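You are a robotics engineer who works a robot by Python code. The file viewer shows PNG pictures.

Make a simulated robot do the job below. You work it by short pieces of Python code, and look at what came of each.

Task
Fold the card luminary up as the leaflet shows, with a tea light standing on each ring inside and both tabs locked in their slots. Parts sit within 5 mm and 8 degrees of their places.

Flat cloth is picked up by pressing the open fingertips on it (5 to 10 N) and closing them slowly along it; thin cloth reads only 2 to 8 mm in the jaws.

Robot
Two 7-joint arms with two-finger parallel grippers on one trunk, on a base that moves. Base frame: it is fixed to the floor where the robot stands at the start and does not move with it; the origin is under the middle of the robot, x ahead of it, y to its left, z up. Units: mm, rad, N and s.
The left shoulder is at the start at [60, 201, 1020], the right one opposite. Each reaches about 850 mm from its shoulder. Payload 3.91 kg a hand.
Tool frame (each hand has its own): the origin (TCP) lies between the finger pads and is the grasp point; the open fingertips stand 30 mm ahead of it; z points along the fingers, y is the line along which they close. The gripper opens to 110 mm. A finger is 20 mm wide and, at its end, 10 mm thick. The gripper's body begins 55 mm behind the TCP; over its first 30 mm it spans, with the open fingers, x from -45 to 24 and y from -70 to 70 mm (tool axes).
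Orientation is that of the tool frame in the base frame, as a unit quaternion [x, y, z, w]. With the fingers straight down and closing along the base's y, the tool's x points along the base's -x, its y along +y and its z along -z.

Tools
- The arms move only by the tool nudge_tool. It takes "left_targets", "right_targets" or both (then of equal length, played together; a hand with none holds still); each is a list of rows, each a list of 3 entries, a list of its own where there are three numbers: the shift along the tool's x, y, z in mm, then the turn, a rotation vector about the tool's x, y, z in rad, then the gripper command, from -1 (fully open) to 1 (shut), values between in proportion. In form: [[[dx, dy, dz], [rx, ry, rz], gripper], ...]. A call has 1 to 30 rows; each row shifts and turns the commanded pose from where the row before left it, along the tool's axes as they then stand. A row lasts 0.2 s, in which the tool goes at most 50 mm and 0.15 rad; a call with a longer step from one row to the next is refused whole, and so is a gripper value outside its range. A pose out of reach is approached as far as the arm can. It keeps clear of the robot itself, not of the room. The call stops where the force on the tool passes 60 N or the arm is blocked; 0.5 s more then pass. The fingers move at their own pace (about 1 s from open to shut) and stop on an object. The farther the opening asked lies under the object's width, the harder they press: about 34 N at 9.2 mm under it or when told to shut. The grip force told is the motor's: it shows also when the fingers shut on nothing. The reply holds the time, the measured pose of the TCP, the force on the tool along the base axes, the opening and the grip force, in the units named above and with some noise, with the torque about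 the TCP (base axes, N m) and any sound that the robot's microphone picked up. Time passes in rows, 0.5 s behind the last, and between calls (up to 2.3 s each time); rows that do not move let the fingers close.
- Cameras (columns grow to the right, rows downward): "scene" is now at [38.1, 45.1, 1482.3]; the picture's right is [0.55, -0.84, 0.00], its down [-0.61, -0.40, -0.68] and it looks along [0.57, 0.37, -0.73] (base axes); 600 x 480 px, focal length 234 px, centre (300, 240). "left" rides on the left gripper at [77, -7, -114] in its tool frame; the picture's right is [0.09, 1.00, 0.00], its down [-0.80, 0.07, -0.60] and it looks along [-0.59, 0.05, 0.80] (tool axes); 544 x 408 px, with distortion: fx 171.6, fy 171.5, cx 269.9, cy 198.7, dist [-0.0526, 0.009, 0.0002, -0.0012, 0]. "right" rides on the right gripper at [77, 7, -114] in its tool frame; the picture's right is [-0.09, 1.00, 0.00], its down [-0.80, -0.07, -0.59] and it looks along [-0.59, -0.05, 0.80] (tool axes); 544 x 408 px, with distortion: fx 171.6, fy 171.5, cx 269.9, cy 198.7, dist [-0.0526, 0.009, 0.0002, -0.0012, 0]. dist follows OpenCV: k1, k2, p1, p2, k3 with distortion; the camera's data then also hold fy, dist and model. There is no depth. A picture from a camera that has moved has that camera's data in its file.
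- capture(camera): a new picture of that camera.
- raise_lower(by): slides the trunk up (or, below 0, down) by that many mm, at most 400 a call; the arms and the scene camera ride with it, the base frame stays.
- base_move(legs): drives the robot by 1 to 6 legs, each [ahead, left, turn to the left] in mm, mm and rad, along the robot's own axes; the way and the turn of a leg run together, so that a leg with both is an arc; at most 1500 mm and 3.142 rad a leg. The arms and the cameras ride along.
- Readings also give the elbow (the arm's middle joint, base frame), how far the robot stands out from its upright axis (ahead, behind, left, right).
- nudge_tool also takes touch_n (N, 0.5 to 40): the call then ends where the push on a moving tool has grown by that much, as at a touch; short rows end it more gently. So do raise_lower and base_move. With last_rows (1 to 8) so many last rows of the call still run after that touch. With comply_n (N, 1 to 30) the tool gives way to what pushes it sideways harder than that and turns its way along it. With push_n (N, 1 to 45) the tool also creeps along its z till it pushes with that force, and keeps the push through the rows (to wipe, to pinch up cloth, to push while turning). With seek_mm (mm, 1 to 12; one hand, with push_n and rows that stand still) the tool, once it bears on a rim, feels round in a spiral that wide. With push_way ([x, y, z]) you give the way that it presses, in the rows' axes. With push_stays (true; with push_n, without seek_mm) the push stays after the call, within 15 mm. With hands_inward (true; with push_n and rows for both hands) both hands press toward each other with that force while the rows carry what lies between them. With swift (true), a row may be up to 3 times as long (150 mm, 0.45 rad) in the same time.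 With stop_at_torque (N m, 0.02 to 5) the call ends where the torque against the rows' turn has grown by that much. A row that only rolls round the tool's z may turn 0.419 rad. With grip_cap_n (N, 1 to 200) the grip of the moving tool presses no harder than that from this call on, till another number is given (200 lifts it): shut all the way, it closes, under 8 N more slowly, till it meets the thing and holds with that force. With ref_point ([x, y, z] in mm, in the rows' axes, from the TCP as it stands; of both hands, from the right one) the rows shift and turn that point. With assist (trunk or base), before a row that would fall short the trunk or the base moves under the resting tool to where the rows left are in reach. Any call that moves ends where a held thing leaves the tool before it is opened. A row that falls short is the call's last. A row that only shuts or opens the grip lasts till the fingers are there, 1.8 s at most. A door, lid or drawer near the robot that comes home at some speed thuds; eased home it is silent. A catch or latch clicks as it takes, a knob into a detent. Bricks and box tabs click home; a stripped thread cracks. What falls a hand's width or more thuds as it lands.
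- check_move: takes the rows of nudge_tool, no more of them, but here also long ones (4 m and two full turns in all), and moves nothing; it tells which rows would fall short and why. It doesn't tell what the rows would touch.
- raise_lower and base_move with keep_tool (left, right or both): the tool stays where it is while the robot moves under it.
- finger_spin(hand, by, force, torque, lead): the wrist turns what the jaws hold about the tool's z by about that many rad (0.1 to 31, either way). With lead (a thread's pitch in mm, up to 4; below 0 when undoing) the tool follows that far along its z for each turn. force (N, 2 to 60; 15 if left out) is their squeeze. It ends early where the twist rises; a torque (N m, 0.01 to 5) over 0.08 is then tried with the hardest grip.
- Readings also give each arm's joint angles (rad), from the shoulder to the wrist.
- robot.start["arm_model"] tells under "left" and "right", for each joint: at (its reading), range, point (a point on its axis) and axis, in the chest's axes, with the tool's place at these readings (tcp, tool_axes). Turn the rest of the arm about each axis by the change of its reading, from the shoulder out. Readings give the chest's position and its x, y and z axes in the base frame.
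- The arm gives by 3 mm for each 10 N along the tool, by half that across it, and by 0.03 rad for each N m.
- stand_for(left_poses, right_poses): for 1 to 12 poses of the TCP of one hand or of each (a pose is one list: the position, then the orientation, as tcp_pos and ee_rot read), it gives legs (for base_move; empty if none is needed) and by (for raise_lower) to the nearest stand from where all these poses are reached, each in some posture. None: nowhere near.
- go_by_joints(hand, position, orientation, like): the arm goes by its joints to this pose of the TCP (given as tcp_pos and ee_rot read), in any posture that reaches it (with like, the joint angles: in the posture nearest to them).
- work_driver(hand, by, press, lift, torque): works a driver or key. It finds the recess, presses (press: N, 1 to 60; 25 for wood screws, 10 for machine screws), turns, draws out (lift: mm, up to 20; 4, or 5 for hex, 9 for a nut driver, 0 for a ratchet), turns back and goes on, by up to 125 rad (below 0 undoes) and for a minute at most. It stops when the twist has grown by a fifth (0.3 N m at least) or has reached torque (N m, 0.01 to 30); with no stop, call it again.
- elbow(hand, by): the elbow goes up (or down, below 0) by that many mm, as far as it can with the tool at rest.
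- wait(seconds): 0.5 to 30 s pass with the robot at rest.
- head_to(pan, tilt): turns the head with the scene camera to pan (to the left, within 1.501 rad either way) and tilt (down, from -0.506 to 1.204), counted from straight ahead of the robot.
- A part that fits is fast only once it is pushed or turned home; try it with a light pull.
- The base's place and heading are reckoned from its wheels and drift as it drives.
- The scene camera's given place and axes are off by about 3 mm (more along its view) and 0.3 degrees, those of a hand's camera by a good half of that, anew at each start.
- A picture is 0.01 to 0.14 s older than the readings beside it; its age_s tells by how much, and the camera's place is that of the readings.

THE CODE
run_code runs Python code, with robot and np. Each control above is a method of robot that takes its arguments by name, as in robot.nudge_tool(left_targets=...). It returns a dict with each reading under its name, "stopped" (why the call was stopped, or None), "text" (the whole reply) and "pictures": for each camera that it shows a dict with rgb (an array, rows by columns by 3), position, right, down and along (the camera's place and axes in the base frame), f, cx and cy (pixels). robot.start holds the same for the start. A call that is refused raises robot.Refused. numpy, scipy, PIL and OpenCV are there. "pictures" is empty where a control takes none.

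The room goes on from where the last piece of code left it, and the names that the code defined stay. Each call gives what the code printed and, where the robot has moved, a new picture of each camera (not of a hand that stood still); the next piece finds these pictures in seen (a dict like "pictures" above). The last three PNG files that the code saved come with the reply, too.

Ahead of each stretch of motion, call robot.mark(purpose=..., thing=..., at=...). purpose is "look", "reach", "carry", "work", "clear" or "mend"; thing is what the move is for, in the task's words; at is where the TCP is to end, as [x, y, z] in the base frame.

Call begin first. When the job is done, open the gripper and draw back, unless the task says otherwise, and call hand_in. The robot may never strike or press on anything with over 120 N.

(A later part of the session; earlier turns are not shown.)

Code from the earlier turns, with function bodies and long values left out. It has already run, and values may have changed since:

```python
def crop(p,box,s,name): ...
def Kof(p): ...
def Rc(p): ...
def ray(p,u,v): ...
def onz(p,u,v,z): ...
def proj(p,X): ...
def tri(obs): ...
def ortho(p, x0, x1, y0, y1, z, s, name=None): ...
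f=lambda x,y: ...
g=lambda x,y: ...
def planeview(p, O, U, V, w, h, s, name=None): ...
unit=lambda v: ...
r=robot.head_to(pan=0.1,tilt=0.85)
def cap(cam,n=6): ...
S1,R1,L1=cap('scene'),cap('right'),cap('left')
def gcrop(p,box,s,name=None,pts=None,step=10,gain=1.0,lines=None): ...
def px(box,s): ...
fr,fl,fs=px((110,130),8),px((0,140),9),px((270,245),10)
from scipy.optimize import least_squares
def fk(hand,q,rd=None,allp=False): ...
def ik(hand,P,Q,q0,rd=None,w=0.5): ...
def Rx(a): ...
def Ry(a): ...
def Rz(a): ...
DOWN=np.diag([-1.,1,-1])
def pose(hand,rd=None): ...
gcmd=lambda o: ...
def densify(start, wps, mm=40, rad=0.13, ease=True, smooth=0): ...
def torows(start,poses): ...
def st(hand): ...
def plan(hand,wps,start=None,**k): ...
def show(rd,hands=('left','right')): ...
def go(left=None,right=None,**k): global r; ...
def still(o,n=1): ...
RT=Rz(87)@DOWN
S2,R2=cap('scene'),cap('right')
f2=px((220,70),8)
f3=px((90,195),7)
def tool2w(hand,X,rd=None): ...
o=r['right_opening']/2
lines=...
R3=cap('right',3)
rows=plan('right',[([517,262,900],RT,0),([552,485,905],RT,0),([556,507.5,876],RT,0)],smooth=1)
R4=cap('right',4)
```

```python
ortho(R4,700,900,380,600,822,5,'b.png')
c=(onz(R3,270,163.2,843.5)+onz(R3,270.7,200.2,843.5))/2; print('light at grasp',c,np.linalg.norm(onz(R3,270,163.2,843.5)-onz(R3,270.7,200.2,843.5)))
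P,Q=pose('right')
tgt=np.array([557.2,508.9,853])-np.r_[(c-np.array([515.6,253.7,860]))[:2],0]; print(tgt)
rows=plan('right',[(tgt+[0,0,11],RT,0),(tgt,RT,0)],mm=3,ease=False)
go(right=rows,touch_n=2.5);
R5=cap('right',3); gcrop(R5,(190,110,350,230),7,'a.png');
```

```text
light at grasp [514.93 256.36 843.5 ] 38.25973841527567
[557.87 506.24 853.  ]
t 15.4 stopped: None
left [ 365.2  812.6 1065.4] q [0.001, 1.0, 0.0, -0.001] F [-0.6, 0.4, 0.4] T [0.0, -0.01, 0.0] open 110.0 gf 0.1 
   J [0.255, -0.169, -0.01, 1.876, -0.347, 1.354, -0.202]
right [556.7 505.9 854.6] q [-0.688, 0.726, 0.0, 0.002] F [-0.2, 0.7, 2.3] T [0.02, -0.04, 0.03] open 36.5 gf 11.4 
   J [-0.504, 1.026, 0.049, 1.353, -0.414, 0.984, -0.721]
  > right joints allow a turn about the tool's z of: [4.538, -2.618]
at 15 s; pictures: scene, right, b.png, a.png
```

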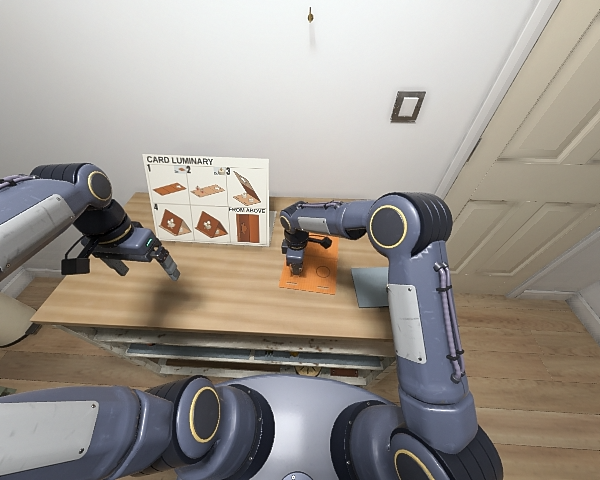

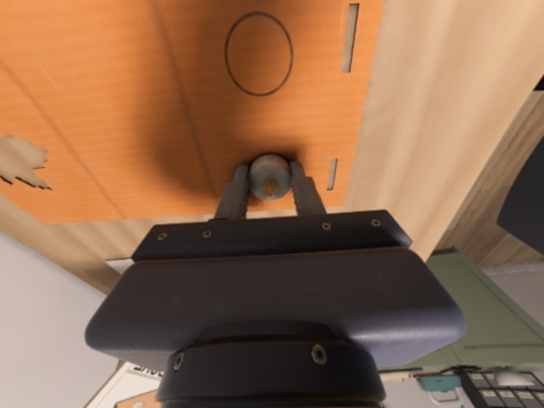

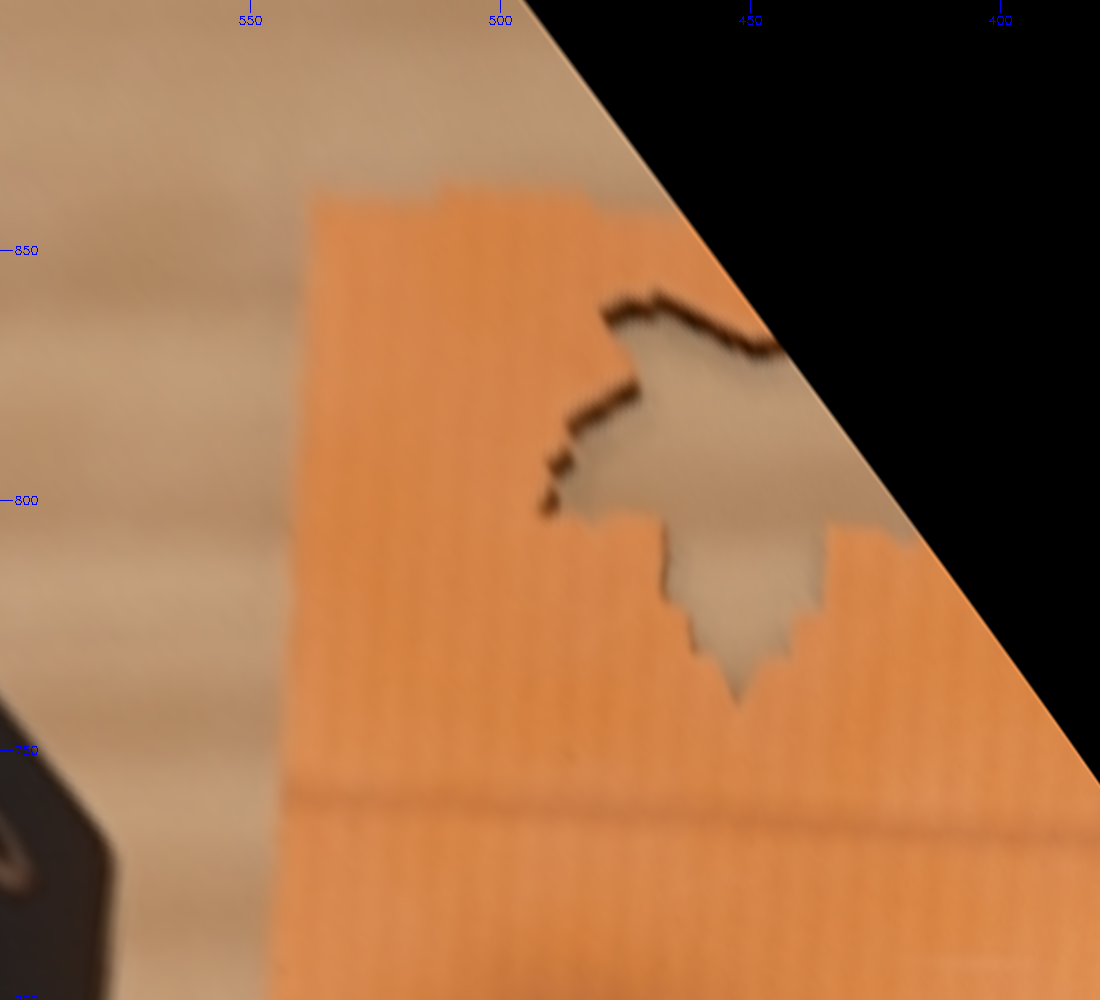

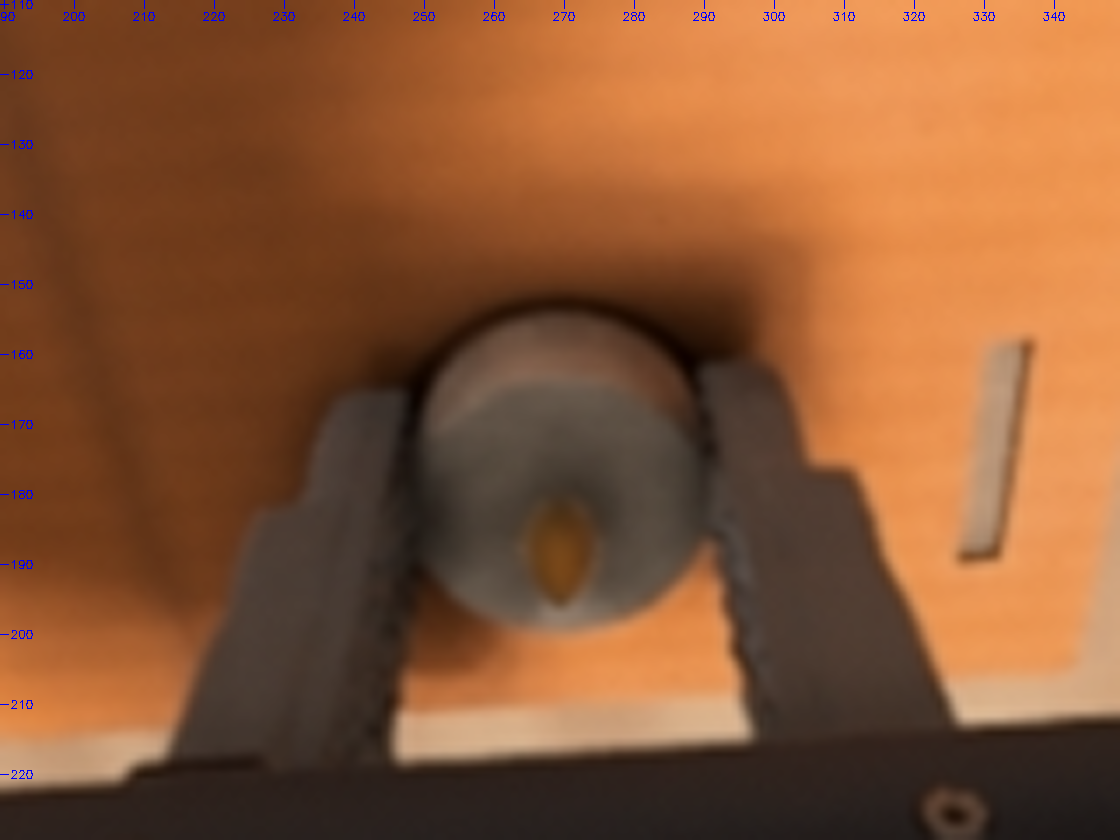

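```python
from scipy.ndimage import map_coordinates, gaussian_filter
def samp(p,X,ch=None):
    uv=proj(p,X); a=np.asarray(p['rgb'],float); a=a.mean(2) if ch is None else a@np.array(ch)
    return map_coordinates(a,[uv[:,1],uv[:,0]],order=3,mode='nearest')
def fitring(p,c,rad,z,angs=np.arange(0,360,10),mode='dark',w=5,ch=None,fix=None):
    pts=[];rs=np.arange(rad-w,rad+w,.1)
    for a in np.radians(angs):
        X=np.c_[c[0]+rs*np.cos(a),c[1]+rs*np.sin(a),np.full(len(rs),z)]; v=gaussian_filter(samp(p,X,ch),2)
        i=np.argmin(v-np.linspace(v[0],v[-1],len(v))) if mode=='dark' else np.argmax(np.abs(np.gradient(v)))
        pts.append(X[i,:2])
    pts=np.array(pts)
    s=least_squares(lambda x:np.linalg.norm(pts-x[:2],axis=1)-(fix or x[2]),[c[0],c[1],rad],loss='soft_l1',f_scale=.3)
    return s.x,np.std(s.fun).round(2)
for z in (818,821,824):
    print(z,'R4',fitring(R4,(552,418),23,z),fitring(R4,(557,509),23,z,np.arange(205,335,5),fix=23*(990-z)/169),'R5',fitring(R5,(552,418),23,z),'R1',fitring(R1,(550,418),23,z)[0],fitring(R1,(555,508),23,z)[0])
a=ortho(dict(R5,rgb=np.clip(R5['rgb']*1.8,0,255)),470,620,380,570,821,6,'a.png')
```

```text
818 R4 (array([551.97, 418.12,  22.93]), np.float64(0.04)) (array([557.41, 511.64,  23.  ]), np.float64(0.06)) R5 (array([552.24, 417.6 ,  22.97]), np.float64(0.04)) R1 [551.64 417.44  22.38] [556.51 508.02  22.3 ]
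821 R4 (array([551.85, 418.38,  22.54]), np.float64(0.04)) (array([557.2 , 510.27,  23.  ]), np.float64(0.07)) R5 (array([552.11, 417.83,  22.52]), np.float64(0.05)) R1 [550.16 418.15  22.22] [555.02 508.09  22.16]
824 R4 (array([551.73, 418.63,  22.14]), np.float64(0.04)) (array([556.99, 508.89,  23.  ]), np.float64(0.08)) R5 (array([551.97, 418.05,  22.06]), np.float64(0.04)) R1 [548.69 418.9   22.07] [553.55 508.11  22.03]
at 15 s; pictures: a.png
```

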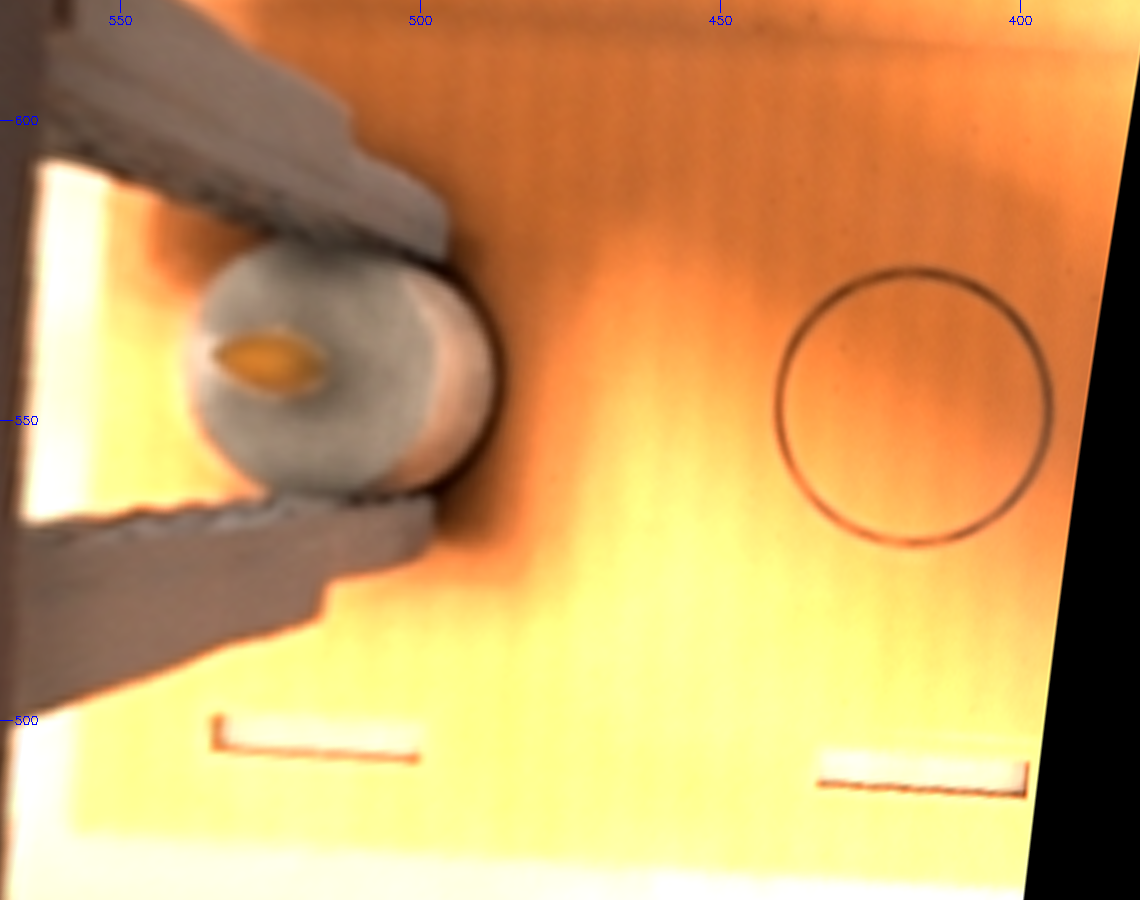

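```python
print(fitring(R3,(501,203),19,843.5,mode='edge',w=4),fitring(R2,(501,203),19,843.5,mode='edge',w=4),fitring(R2,(515,255),19,843.5,mode='edge',w=3))
robot.mark(purpose="clear",thing="first tea light",at=[557,506,905])
s=st('right'); P,Q=pose('right')
go(right=still(58,1))
robot.mark(purpose="reach",thing="second tea light",at=[501.3,203.5,859])
rows=plan('right',[(P+[0,0,35],RT,58),(P+[-3,-15,62],RT,58),([505,220,925],RT,60),([501.3,203.5,900],RT,60),([501.3,203.5,859],RT,60)],mm=33)
go(right=rows+still(0,1));
R6=cap('right',3); gcrop(R6,(190,110,350,230),7,'a.png');
```

```text
(array([502.49, 204.74,  19.21]), np.float64(0.17)) (array([501.39, 203.32,  19.24]), np.float64(0.11)) (array([515.54, 255.12,  19.14]), np.float64(0.12))
t 16.2 stopped: None
left [ 365.4  812.5 1065.3] q [0.001, 1.0, 0.0, -0.001] F [0.1, -0.4, 0.1] T [-0.01, 0.01, 0.0] open 110.0 gf 0.1 
   J [0.255, -0.169, -0.01, 1.876, -0.347, 1.354, -0.202]
right [557.  506.5 853.6] q [-0.689, 0.725, -0.005, -0.002] F [0.0, -1.0, 0.1] T [-0.01, 0.0, 0.02] open 57.6 gf 0.1 
   J [-0.51, 1.031, 0.044, 1.349, -0.417, 0.99, -0.716]
  > left_mean force: [-0.09, 0.14, -0.03]
  > right_mean force: [-0.01, 0.13, 0.87]
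  > right joints allow a turn about the tool's z of: [4.538, -2.618]
t 21.3 stopped: None
left [ 366.1  812.  1064.8] q [0.001, 1.0, 0.0, -0.001] F [-0.6, -0.2, 0.2] T [0.04, -0.02, 0.01] open 110.0 gf 0.0 
   J [0.255, -0.168, -0.01, 1.876, -0.347, 1.353, -0.202]
right [502.4 203.2 859.3] q [-0.689, 0.725, 0.002, 0.0] F [0.7, -0.4, 0.1] T [0.03, 0.0, 0.01] open 36.6 gf 11.4 
   J [0.017, 0.545, -0.065, 1.868, -0.463, 0.763, -1.251]
  > right joints allow a turn about the tool's z of: [5.585, -2.094]
at 21 s; pictures: scene, right, a.png
```

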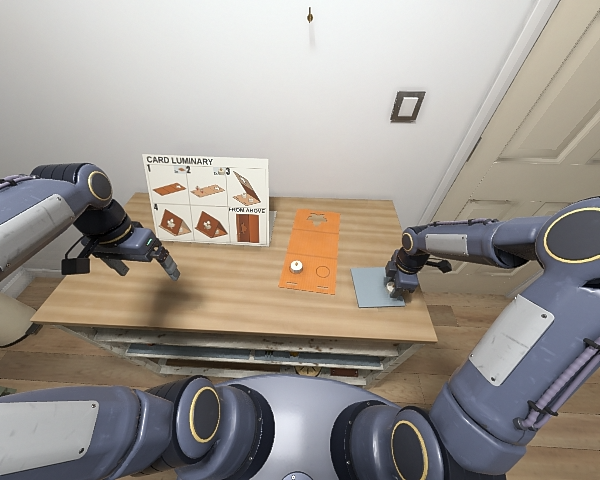

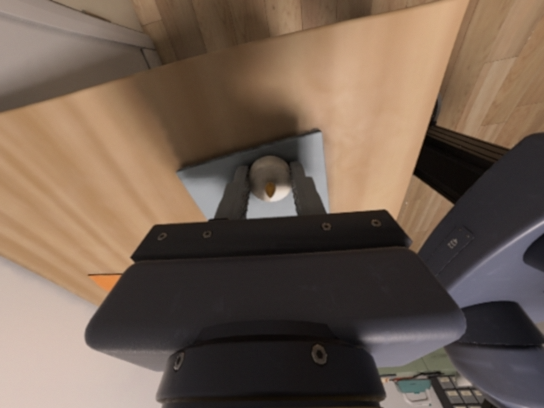

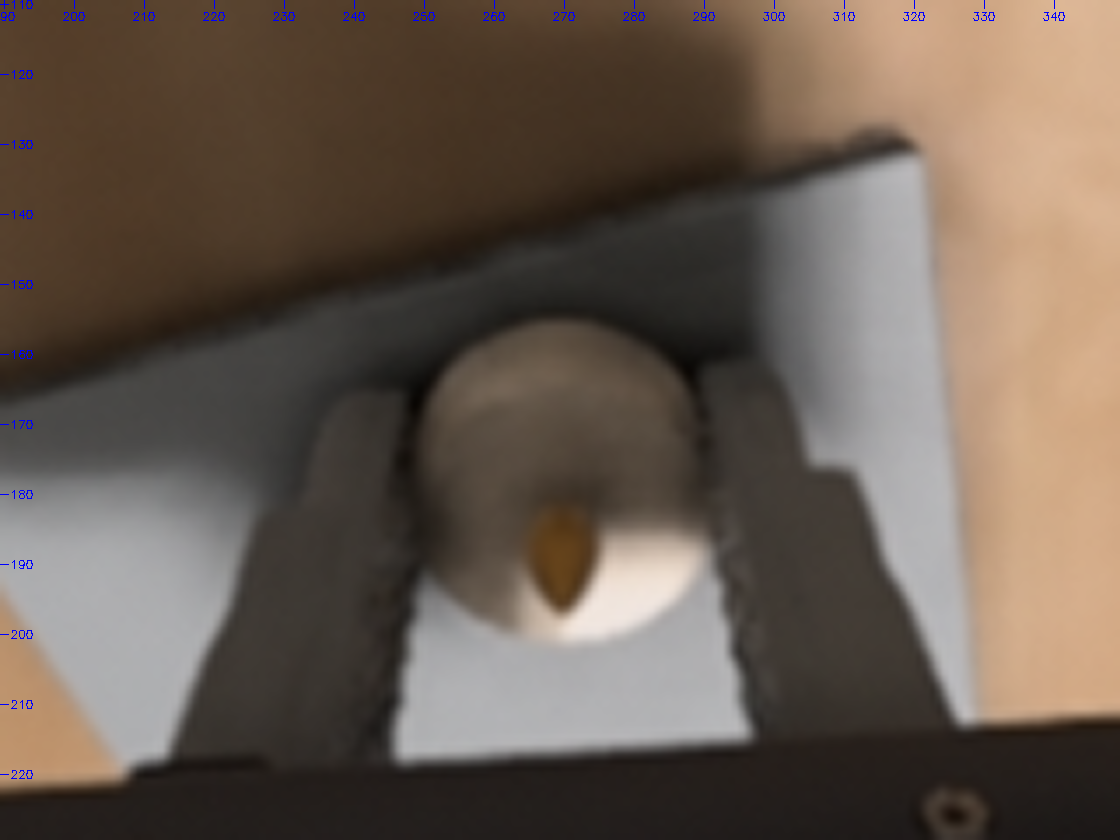

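```python
robot.mark(purpose="carry",thing="second tea light to the right ring",at=[552,416.8,854])
rows=plan('right',[([504,209,898],RT,0),([548,400,900],RT,0),([552,416.3,868],RT,0)],smooth=1)
go(right=rows)
R7=cap('right',3)
rows=plan('right',[([552,416.9,860],RT,0),([552,416.9,853],RT,0)],mm=3,ease=False)
go(right=rows,touch_n=2.5);
R8=cap('right',3); ortho(dict(R8,rgb=np.clip(R8['rgb']*1.5,0,255)),460,620,360,550,823,6,'a.png'); ortho(R7,700,900,330,560,823,5,'b.png');
```

```text
t 23.9 stopped: None
left [ 365.1  813.2 1065.3] q [0.001, 1.0, 0.0, -0.001] F [0.3, 0.2, 0.6] T [-0.01, 0.01, 0.02] open 110.0 gf 0.1 
   J [0.255, -0.169, -0.009, 1.874, -0.347, 1.354, -0.202]
right [551.2 414.4 866.9] q [-0.689, 0.725, 0.001, -0.001] F [0.2, -0.6, 0.1] T [-0.01, 0.04, -0.01] open 36.6 gf 11.2 
   J [-0.391, 0.853, -0.003, 1.548, -0.403, 0.922, -0.859]
  > right joints allow a turn about the tool's z of: [4.887, -2.443]
t 25.8 stopped: stopped in row 5 (right hand): the force on the tool changed by as much as was asked; the commanded pose now lies on the row's line, as far along as the tool got
left [ 365.2  813.2 1065.2] q [0.001, 1.0, 0.0, -0.001] F [0.2, -0.5, 0.6] T [0.01, 0.0, -0.03] open 110.0 gf 0.0 
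   J [0.255, -0.169, -0.009, 1.874, -0.347, 1.354, -0.202]
right [552.1 417.9 853.1] q [-0.689, 0.725, -0.001, 0.002] F [-1.0, -0.1, 1.4] T [0.01, 0.01, 0.03] open 36.6 gf 11.9 
   J [-0.389, 0.881, -0.01, 1.55, -0.414, 0.885, -0.848]
  > right joints allow a turn about the tool's z of: [4.887, -2.443]
  > stopped in row 5 (right hand): the force on the tool changed by as much as was asked; the commanded pose now lies on the row's line, as far along as the tool got
at 26 s; pictures: scene, right, a.png, b.png
```

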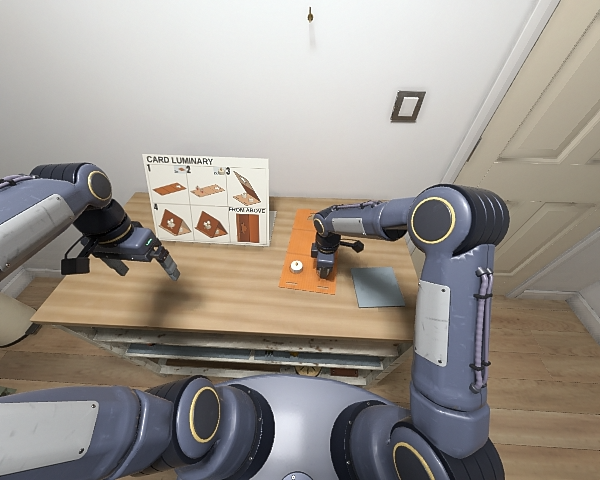

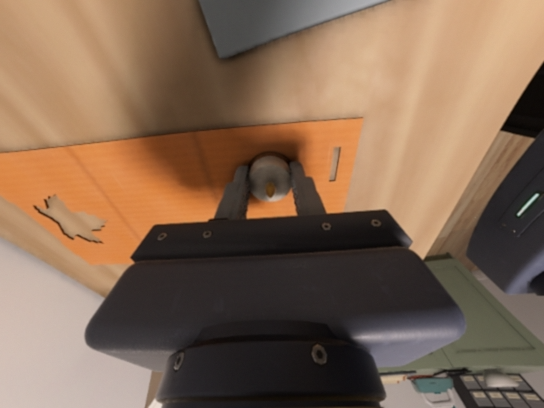

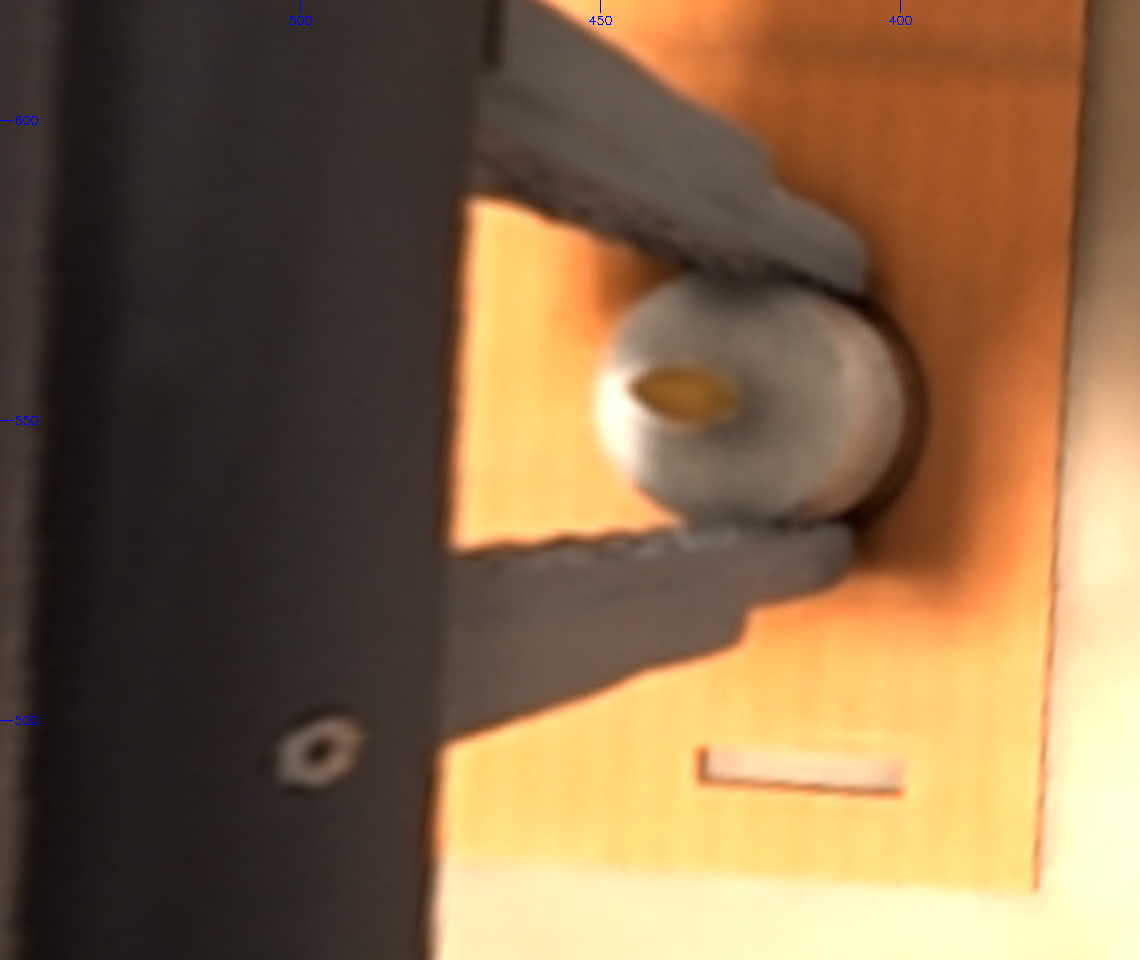

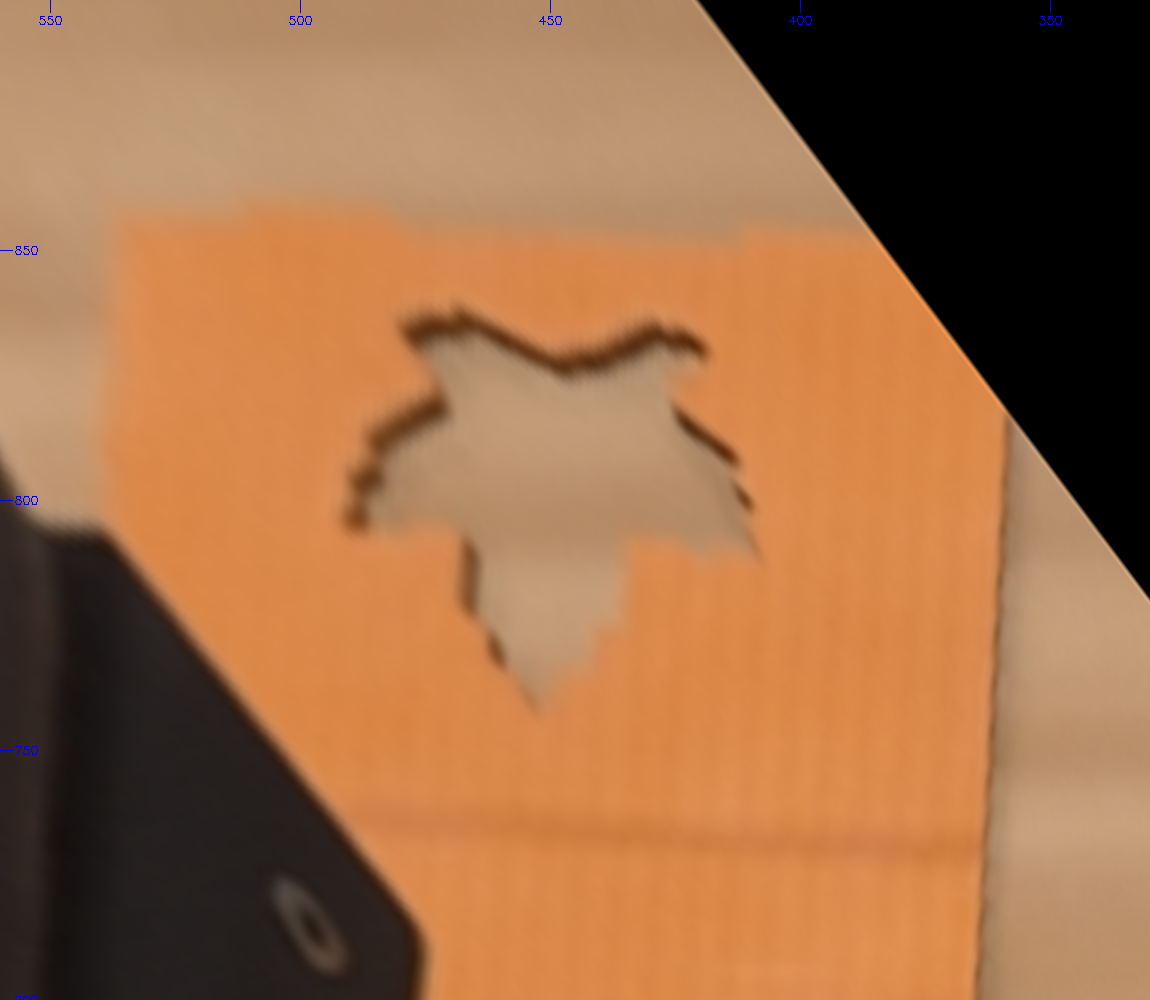

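```python
YAW=-3.12; CO=np.array([614.4,459.9,823.0]); CR=Rz(YAW)
def cw(u,v,z): return CO+CR@np.array([u,v,z],float)
def wc(X): return (np.array(X,float)-CO)@CR
def pd(a): a=np.radians(a); return np.array([np.cos(a),0,np.sin(a)])
# left hold: tool z down-right by c, camera up (side=+1) or down (side=-1)
def holdpose(u,v,z,c=48,side=1):
    R=CR@Rx(-c)@Rz(90*side)@DOWN
    return cw(u,v,z)-R@np.array([-10*side,0,30]),R
def liftpose(th,rad=107,v=-90,b=2,o=100,dz=-1.5):
    M=Ry(-th); R=CR@M@Rx(b)@DOWN
    C=cw(*(M@np.array([rad,v,dz])))
    return C-R@np.array([0,-o/2,30]),R
def sidepose(t1,t2,s=20,tilt=0,depth=28,n=0):
    M=Ry(-(t1+t2)); R=CR@M@Rz(-tilt)@Rx(90)@DOWN
    C=cw(*(120*pd(t1)+M@np.array([s,-90+depth/2,n])))
    return C-R@np.array([0,0,30-depth/2]),R
for side in (1,-1):
    P,R=holdpose(-72,82,0,side=side); print(side,P,R[:,0],R[:,2])
    q,e,a=ik('left',P,R,np.array(r['left_joint angles'])); print(q,round(e,1),round(a,3),fk('left',q,allp=True)[2][[3,5]])
q=np.array(r['right_joint angles'])
for th in (0,15,30,45,60,75):
    P,R=liftpose(th); q,e,a=ik('right',P,R,q); print('lift',th,P,q,round(e,1),round(a,3),fk('right',q,allp=True)[2][[3,5]].ravel())
for t1,t2,tl in ((60,0,-20),(90,0,-10),(120,0,0),(120,30,10),(120,60,15),(120,90,15),(120,120,15)):
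    P,R=sidepose(t1,t2,tilt=tl); q,e,a=ik('right',P,R,q); print('side',t1,t2,P,q,round(e,1),round(a,3),fk('right',q,allp=True)[2][[3,5]].ravel())
# gripper body from its own camera
Pt,Qt=pose('right')
for uv in ((87,338),(466,325),(133,262),(412,250),(131,256),(152,223),(390,209),(414,243)):
    o,d=ray(R8,*uv); o=(o-Pt)@Qt; d=d@Qt
    print(uv,[o+d*(x-o[0])/d[0] for x in (12,24,30)])
```

```text
1 [547.82 561.28 850.51] [-0.04 -0.67  0.74] [-0.04 -0.74 -0.67]
[0.18 0.81 0.02 1.65 0.6  0.91 0.93] 0.0 0.0 [[ 360.95  768.89 1224.69]
 [ 556.07  713.4   987.67]]
-1 [547.82 561.28 850.51] [ 0.04  0.67 -0.74] [-0.04 -0.74 -0.67]
[ 0.69  0.99  0.8   1.65 -0.22  0.82 -1.59] 0.0 0.0 [[ 337.46  880.99 1134.07]
 [ 556.11  713.34  987.74]]
lift 0 [719.01 413.06 853.23] [-0.31  1.32 -0.15  0.59 -0.17  1.32  0.37] 0.0 0.0 [ 431.08  310.42 1132.74  718.64  405.9  1058.1 ]
lift 15 [707.55 413.68 879.89] [-0.42  1.08 -0.23  1.05 -0.25  0.88  0.48] 0.0 0.0 [ 391.55  306.33 1210.99  654.25  409.42 1077.79]
lift 30 [689.6  414.66 902.68] [-0.61  0.96 -0.41  1.38 -0.34  0.49  0.65] 0.0 0.0 [ 345.07  328.08 1258.01  586.94  413.1  1080.12]
lift 45 [666.37 415.93 920.03] [-0.94  1.   -0.79  1.66 -0.28  0.09  0.8 ] 0.0 0.0 [ 287.33  398.95 1270.59  521.34  416.69 1064.91]
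lift 60 [639.45 417.4  930.78] [-1.21  1.22 -1.07  1.88 -0.03 -0.27  0.84] 0.0 0.0 [ 230.81  484.02 1232.89  461.9   419.93 1033.22]
lift 75 [610.66 418.97 934.18] [-1.38  1.5  -1.18  2.03  0.29 -0.54  0.86] 0.0 0.0 [ 183.57  547.89 1158.08  412.67  422.62  987.21]
side 60 0 [682.07 365.04 948.98] [-0.25  1.38 -1.19  0.85 -1.23 -1.99  1.6 ] 0.0 0.0 [ 440.59  301.07 1108.08  706.51  170.76 1009.68]
side 90 0 [609.41 368.28 965.78] [-0.45  1.22 -1.15  1.45 -1.26 -1.99  0.79] 0.0 0.0 [ 404.39  336.57 1177.11  598.4   166.69 1001.39]
side 120 0 [539.5  371.85 944.24] [-0.38  1.12 -0.91  1.72 -1.41 -1.99 -0.04] 0.0 0.0 [ 402.18  300.34 1196.72  528.37  167.15  944.31]
side 120 30 [534.6  372.36 935.53] [-0.23  1.12 -0.71  1.6  -1.59 -1.99 -0.58] 0.0 0.0 [ 415.43  259.59 1182.15  554.43  169.09  917.84]
side 120 60 [533.68 372.71 926.92] [-0.24  1.14 -0.72  1.52 -1.69 -1.98 -1.07] 0.0 0.0 [ 416.76  264.15 1179.22  575.89  172.1   927.07]
side 120 90 [535.8  372.59 918.99] [-0.27  1.09 -0.74  1.55 -1.73 -1.85 -1.58] 0.0 0.0 [ 407.86  266.12 1194.72  570.88  172.39  945.69]
side 120 120 [541.59 372.28 913.19] [-0.29  1.03 -0.74  1.62 -1.72 -1.71 -2.09] 0.0 0.0 [ 397.2   263.2  1211.61  557.24  173.15  959.31]
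(87, 338) [array([ 12.  , -61.51, -99.29]), array([  24.  ,  -48.88, -102.24]), array([  30.  ,  -42.57, -103.72])]
(466, 325) [array([ 12.  ,  61.89, -99.16]), array([  24.  ,   51.8 , -102.14]), array([  30.  ,   46.76, -103.63])]
(133, 262) [array([ 12.  , -64.23, -69.38]), array([ 24.  , -51.11, -77.84]), array([ 30.  , -44.55, -82.07])]
(412, 250) [array([ 12.  ,  63.08, -71.28]), array([ 24.  ,  52.77, -79.39]), array([ 30.  ,  47.62, -83.44])]
(131, 256) [array([ 12.  , -67.7 , -65.86]), array([ 24.  , -53.94, -74.97]), array([ 30.  , -47.06, -79.52])]
(152, 223) [array([ 12.  , -69.94, -42.35]), array([ 24.  , -55.76, -55.78]), array([ 30.  , -48.68, -62.5 ])]
(390, 209) [array([ 12.  ,  68.44, -44.18]), array([ 24.  ,  57.15, -57.27]), array([ 30.  ,  51.51, -63.82])]
(414, 243) [array([ 12.  ,  66.29, -67.77]), array([ 24.  ,  55.39, -76.52]), array([ 30.  ,  49.95, -80.9 ])]
at 26 s; pictures: none, as the robot has not moved
```

```python
def fake(dx,dy,dz=0,dh=0):
    d=dict(r); d['chest position']=np.array(r['chest position'])+[dx,dy,dz]; d['chest axes']=(Rz(dh)@np.array(r['chest axes']).T).T; return d
qn=np.array([-0.1,0.8,-0.2,1.5,-1.2,-1.2,-0.5])
for dx,dy,dz,dh in ((0,-80,0,0),(10,-120,0,0),(15,-160,0,0),(10,-120,80,0),(10,-120,-80,0)):
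    rd=fake(dx,dy,dz,dh); print('---',dx,dy,dz,dh)
    for rad,o in ((107,100),(95,70),(80,70)):
        P,R=liftpose(0,rad=rad,o=o); q,e,a=ik('right',P,R,np.array(r['right_joint angles']),rd); print('lift',rad,o,q,round(e,1))
    for t1,t2,tl in ((45,0,-30),(60,0,-20),(90,0,-10),(120,0,0),(120,30,10),(120,60,10),(120,120,10)):
        P,R=sidepose(t1,t2,tilt=tl); q,e,a=ik('right',P,R,qn,rd); print('side',t1,t2,q,round(e,1),fk('right',q,rd,allp=True)[2][3])
    P,R=holdpose(-72,82,0); q,e,a=ik('left',P,R,np.array(r['left_joint angles']),rd); print('hold',q,round(e,1))
```

```text
--- 0 -80 0 0
lift 107 100 [-0.38  1.55 -0.01  0.19 -0.28  1.52  0.46] 0.0
lift 95 70 [-0.4   1.4  -0.12  0.5  -0.18  1.36  0.47] 0.0
lift 80 70 [-0.43  1.33 -0.16  0.65 -0.14  1.28  0.48] 0.0
side 45 0 [-0.03  1.59 -0.67  0.05 -1.65 -1.83  2.26] 6.0 [ 456.56  177.19 1018.82]
side 60 0 [-0.1   1.18 -0.23  0.88 -2.02 -1.48  1.65] 0.0 [ 429.72  149.27 1152.17]
side 90 0 [-0.21  0.94 -0.34  1.48 -1.71 -1.35  0.77] 0.0 [ 384.97  149.21 1228.37]
side 120 0 [-0.12  0.93 -0.24  1.75 -1.62 -1.42 -0.06] 0.0 [ 388.7   127.37 1220.5 ]
side 120 30 [-0.09  1.04 -0.23  1.62 -1.71 -1.57 -0.56] 0.0 [ 408.6   130.4  1190.99]
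side 120 60 [-0.1   1.02 -0.23  1.62 -1.77 -1.51 -1.05] 0.0 [ 405.05  131.21 1197.07]
side 120 120 [-0.1   0.96 -0.21  1.67 -1.78 -1.32 -2.08] 0.0 [ 394.85  125.66 1211.56]
hold [ 0.31  0.79 -0.02  1.57  0.53  1.06  0.87] 0.0
--- 10 -120 0 0
lift 107 100 [-0.44  1.64  0.04  0.05 -0.32  1.58  0.51] 2.9
lift 95 70 [-0.45  1.46 -0.09  0.41 -0.2   1.4   0.53] 0.0
lift 80 70 [-0.48  1.39 -0.14  0.58 -0.15  1.32  0.54] 0.0
side 45 0 [-0.09  1.61 -0.64  0.05 -1.66 -1.78  2.28] 0.6 [ 465.2   158.18 1018.62]
side 60 0 [-0.17  1.18 -0.23  0.94 -1.98 -1.41  1.64] 0.0 [ 436.47  129.56 1160.56]
side 90 0 [-0.28  0.95 -0.33  1.52 -1.64 -1.29  0.75] 0.0 [ 392.13  129.6  1232.59]
side 120 0 [-0.18  0.95 -0.19  1.78 -1.54 -1.34 -0.1 ] 0.0 [ 399.82  103.55 1221.45]
side 120 30 [-0.15  1.05 -0.19  1.66 -1.65 -1.5  -0.59] 0.0 [ 419.3   109.37 1192.7 ]
side 120 60 [-0.17  1.04 -0.2   1.65 -1.71 -1.44 -1.07] 0.0 [ 415.44  111.59 1199.25]
side 120 120 [-0.19  0.98 -0.21  1.7  -1.69 -1.27 -2.11] 0.0 [ 405.33  110.93 1214.49]
hold [ 0.38  0.77 -0.04  1.54  0.51  1.13  0.82] 0.0
--- 15 -160 0 0
lift 107 100 [-0.49  1.66  0.04  0.05 -0.32  1.55  0.57] 12.2
lift 95 70 [-0.48  1.64  0.03  0.07 -0.31  1.57  0.56] 0.0
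lift 80 70 [-0.51  1.49 -0.08  0.4  -0.2   1.4   0.6 ] 0.0
side 45 0 [-0.15  1.63 -0.64  0.05 -1.66 -1.73  2.3 ] 0.5 [ 467.56  138.95 1018.62]
side 60 0 [-0.28  1.21 -0.35  0.94 -1.85 -1.4   1.64] 0.0 [ 437.86  127.34 1162.38]
side 90 0 [-0.33  0.97 -0.28  1.52 -1.6  -1.21  0.75] 0.0 [ 397.04  105.6  1231.82]
side 120 0 [-0.23  0.98 -0.14  1.78 -1.47 -1.27 -0.12] 0.0 [ 407.44   82.01 1219.08]
side 120 30 [-0.21  1.08 -0.15  1.65 -1.59 -1.44 -0.6 ] 0.0 [ 425.69   90.64 1191.06]
side 120 60 [-0.24  1.07 -0.18  1.65 -1.63 -1.39 -1.08] 0.0 [ 421.36   94.56 1198.13]
side 120 120 [-0.28  1.02 -0.21  1.7  -1.6  -1.23 -2.12] 0.0 [ 410.47   99.44 1214.41]
hold [ 0.45  0.77 -0.06  1.49  0.48  1.21  0.79] 0.0
--- 10 -120 80 0
lift 107 100 [-0.4   1.75  0.04  0.05 -0.33  1.45  0.5 ] 3.1
lift 95 70 [-0.41  1.59 -0.09  0.41 -0.21  1.28  0.53] 0.0
lift 80 70 [-0.44  1.51 -0.14  0.57 -0.15  1.19  0.54] 0.0
side 45 0 [-0.05  1.72 -0.67  0.05 -1.65 -1.73  2.17] 5.7 [ 462.44  158.01 1057.58]
side 60 0 [-0.12  1.33 -0.24  0.89 -1.95 -1.39  1.53] 0.0 [ 454.58  134.65 1190.24]
side 90 0 [-0.21  1.12 -0.31  1.47 -1.61 -1.3   0.6 ] 0.0 [ 426.71  135.48 1260.08]
side 120 0 [-0.12  1.17 -0.2   1.69 -1.53 -1.38 -0.23] 0.0 [ 437.42  113.34 1237.92]
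side 120 30 [-0.1   1.26 -0.2   1.55 -1.65 -1.53 -0.7 ] 0.0 [ 449.4   119.8  1207.52]
side 120 60 [-0.11  1.24 -0.22  1.55 -1.7  -1.46 -1.19] 0.0 [ 446.74  122.31 1215.29]
side 120 120 [-0.14  1.19 -0.23  1.61 -1.66 -1.3  -2.24] 0.0 [ 440.06  124.15 1232.41]
hold [ 0.45  0.95 -0.02  1.49  0.5   1.03  0.73] 0.0
--- 10 -120 -80 0
lift 107 100 [-0.48  1.52  0.04  0.05 -0.32  1.68  0.51] 9.3
lift 95 70 [-0.47  1.43 -0.02  0.23 -0.26  1.62  0.52] 0.0
lift 80 70 [-0.5   1.32 -0.1   0.46 -0.19  1.5   0.55] 0.0
side 45 0 [-0.13  1.49 -0.64  0.05 -1.64 -1.83  2.4 ] 2.3 [462.94 157.8  980.07]
side 60 0 [-0.23  1.06 -0.26  0.91 -1.98 -1.46  1.78] 0.0 [ 416.55  131.08 1117.96]
side 90 0 [-0.33  0.79 -0.32  1.5  -1.72 -1.26  0.94] 0.0 [ 355.63  117.49 1191.19]
side 120 0 [-0.24  0.75 -0.19  1.81 -1.57 -1.3   0.08] 0.0 [ 353.01   92.87 1191.51]
side 120 30 [-0.21  0.86 -0.18  1.7  -1.65 -1.47 -0.43] 0.0 [ 379.11   98.84 1166.24]
side 120 60 [-0.22  0.84 -0.19  1.7  -1.72 -1.42 -0.91] 0.0 [ 374.81  100.78 1171.16]
side 120 120 [-0.24  0.79 -0.19  1.73 -1.75 -1.24 -1.92] 0.0 [ 362.31   97.07 1183.41]
hold [ 0.32  0.61 -0.06  1.54  0.49  1.26  0.94] 0.0
at 26 s; pictures: none, as the robot has not moved
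```

```python
for t1,t2,tl in ((45,0,-30),(60,0,-20),(90,0,-10),(120,0,0),(120,30,10),(120,60,10),(120,120,10)):
    P,R=sidepose(t1,t2,tilt=tl); q,e,a=ik('right',P,R,qn); print('side',t1,t2,q,round(e,1),fk('right',q,allp=True)[2][3])
s=st('right')
W=[(s[0]+[0,0,60],RT,60)]+[(*liftpose(t,rad=100,o=90),90) for t in (0,25,50,70)]+[(*sidepose(a,b,tilt=c),20) for a,b,c in ((60,0,-20),(90,0,-10),(120,0,0),(120,30,10),(120,60,10),(120,90,10),(120,120,10))]
print(robot.check_move(right_targets=torows(s,W))['text'])
print(robot.check_move(left_targets=torows(st('left'),[(*holdpose(-72,82,0),100)]))['text'])
```

```text
side 45 0 [ 0.08  1.55 -0.69  0.05 -1.65 -1.94  2.21] 8.1 [ 455.43  216.13 1018.94]
side 60 0 [-0.02  1.16 -0.37  0.85 -1.96 -1.65  1.61] 0.0 [ 429.01  204.61 1148.35]
side 90 0 [-0.12  0.91 -0.46  1.45 -1.76 -1.53  0.76] 0.0 [ 384.48  204.21 1225.46]
side 120 0 [-0.01  0.89 -0.34  1.72 -1.74 -1.57 -0.04] 0.0 [ 382.29  174.37 1219.96]
side 120 30 [ 0.04  0.99 -0.29  1.6  -1.83 -1.7  -0.54] 0.0 [ 401.84  172.01 1190.02]
side 120 60 [ 0.04  0.97 -0.28  1.59 -1.9  -1.64 -1.04] 0.0 [ 397.95  170.23 1195.61]
side 120 120 [ 0.03  0.92 -0.28  1.65 -1.91 -1.45 -2.07] 0.0 [ 387.22  167.75 1210.68]
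every row is in reach
every row is in reach
at 26 s; pictures: scene
```

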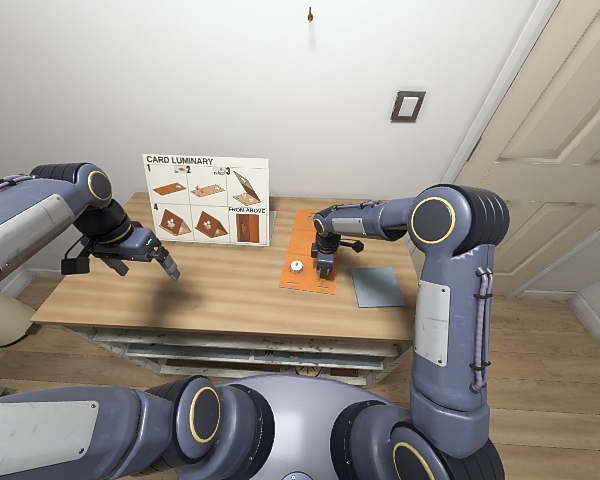

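```python
robot.mark(purpose="clear",thing="second tea light",at=[552,418,900])
go(right=still(58,1))
P,Q=pose('right')
RAD,OO,BB=102,96,2.0
Pr,Rr_=liftpose(0,rad=RAD,v=-94,b=BB,o=OO,dz=10)
Pl,Rl=holdpose(-72,82,14)
rr=plan('right',[(P+[0,0,30],RT,58),(P+[12,0,58],Rz(80)@DOWN,60),(Pr+[-10,0,35],Rz(3)@Rr_,OO),(Pr,Rr_,OO)],mm=30)
ll=plan('left',[(Pl+[-5,15,40],Rl,100),(Pl,Rl,100)],mm=28,rad=0.125)
print(len(rr),len(ll),robot.check_move(right_targets=rr)['text'],robot.check_move(left_targets=ll)['text'])
robot.mark(purpose="reach",thing="card luminary: back panel's edge and base panel's margin",at=Pr.tolist())
go(left=ll,right=rr)
L2,R9=cap('left',4),cap('right',4)
ortho(L2,440,780,340,600,823,3,'a.png');ortho(R9,560,800,320,580,823,4,'b.png');
```

```text
t 26.8 stopped: None
left [ 365.1  813.2 1065.3] q [0.001, 1.0, 0.0, -0.001] F [-0.7, -0.7, 0.7] T [0.01, 0.02, 0.02] open 110.0 gf 0.1 
   J [0.255, -0.169, -0.009, 1.874, -0.347, 1.354, -0.202]
right [552.1 417.4 853.4] q [-0.689, 0.725, -0.001, 0.001] F [-0.7, -0.2, 0.5] T [0.02, 0.02, 0.0] open 57.4 gf 0.0 
   J [-0.389, 0.88, -0.01, 1.55, -0.414, 0.887, -0.85]
  > left_mean force: [0.01, 0.15, -0.2]
  > right_mean force: [-0.18, -0.02, -0.01]
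  > right joints allow a turn about the tool's z of: [4.887, -2.443]
15 17 every row is in reach every row is in reach
t 31.4 stopped: None
left [546.  559.4 862.7] q [-0.627, 0.664, -0.28, -0.296] F [0.1, 0.8, 0.4] T [-0.02, 0.0, -0.04] open 100.1 gf 0.0 
   J [0.194, 0.771, 0.07, 1.669, 0.557, 0.901, 0.986]
right [714.1 407.6 865. ] q [0.027, 0.999, 0.018, 0.002] F [0.0, -0.1, 0.6] T [0.02, -0.04, -0.02] open 94.8 gf 0.0 
   J [-0.353, 1.26, -0.271, 0.688, -0.051, 1.279, 0.326]
  > left joints allow a turn about the tool's z of: [5.236, -2.269]
  > right joints allow a turn about the tool's z of: [2.793, -3.491]
at 31 s; pictures: scene, right, left, a.png, b.png
```

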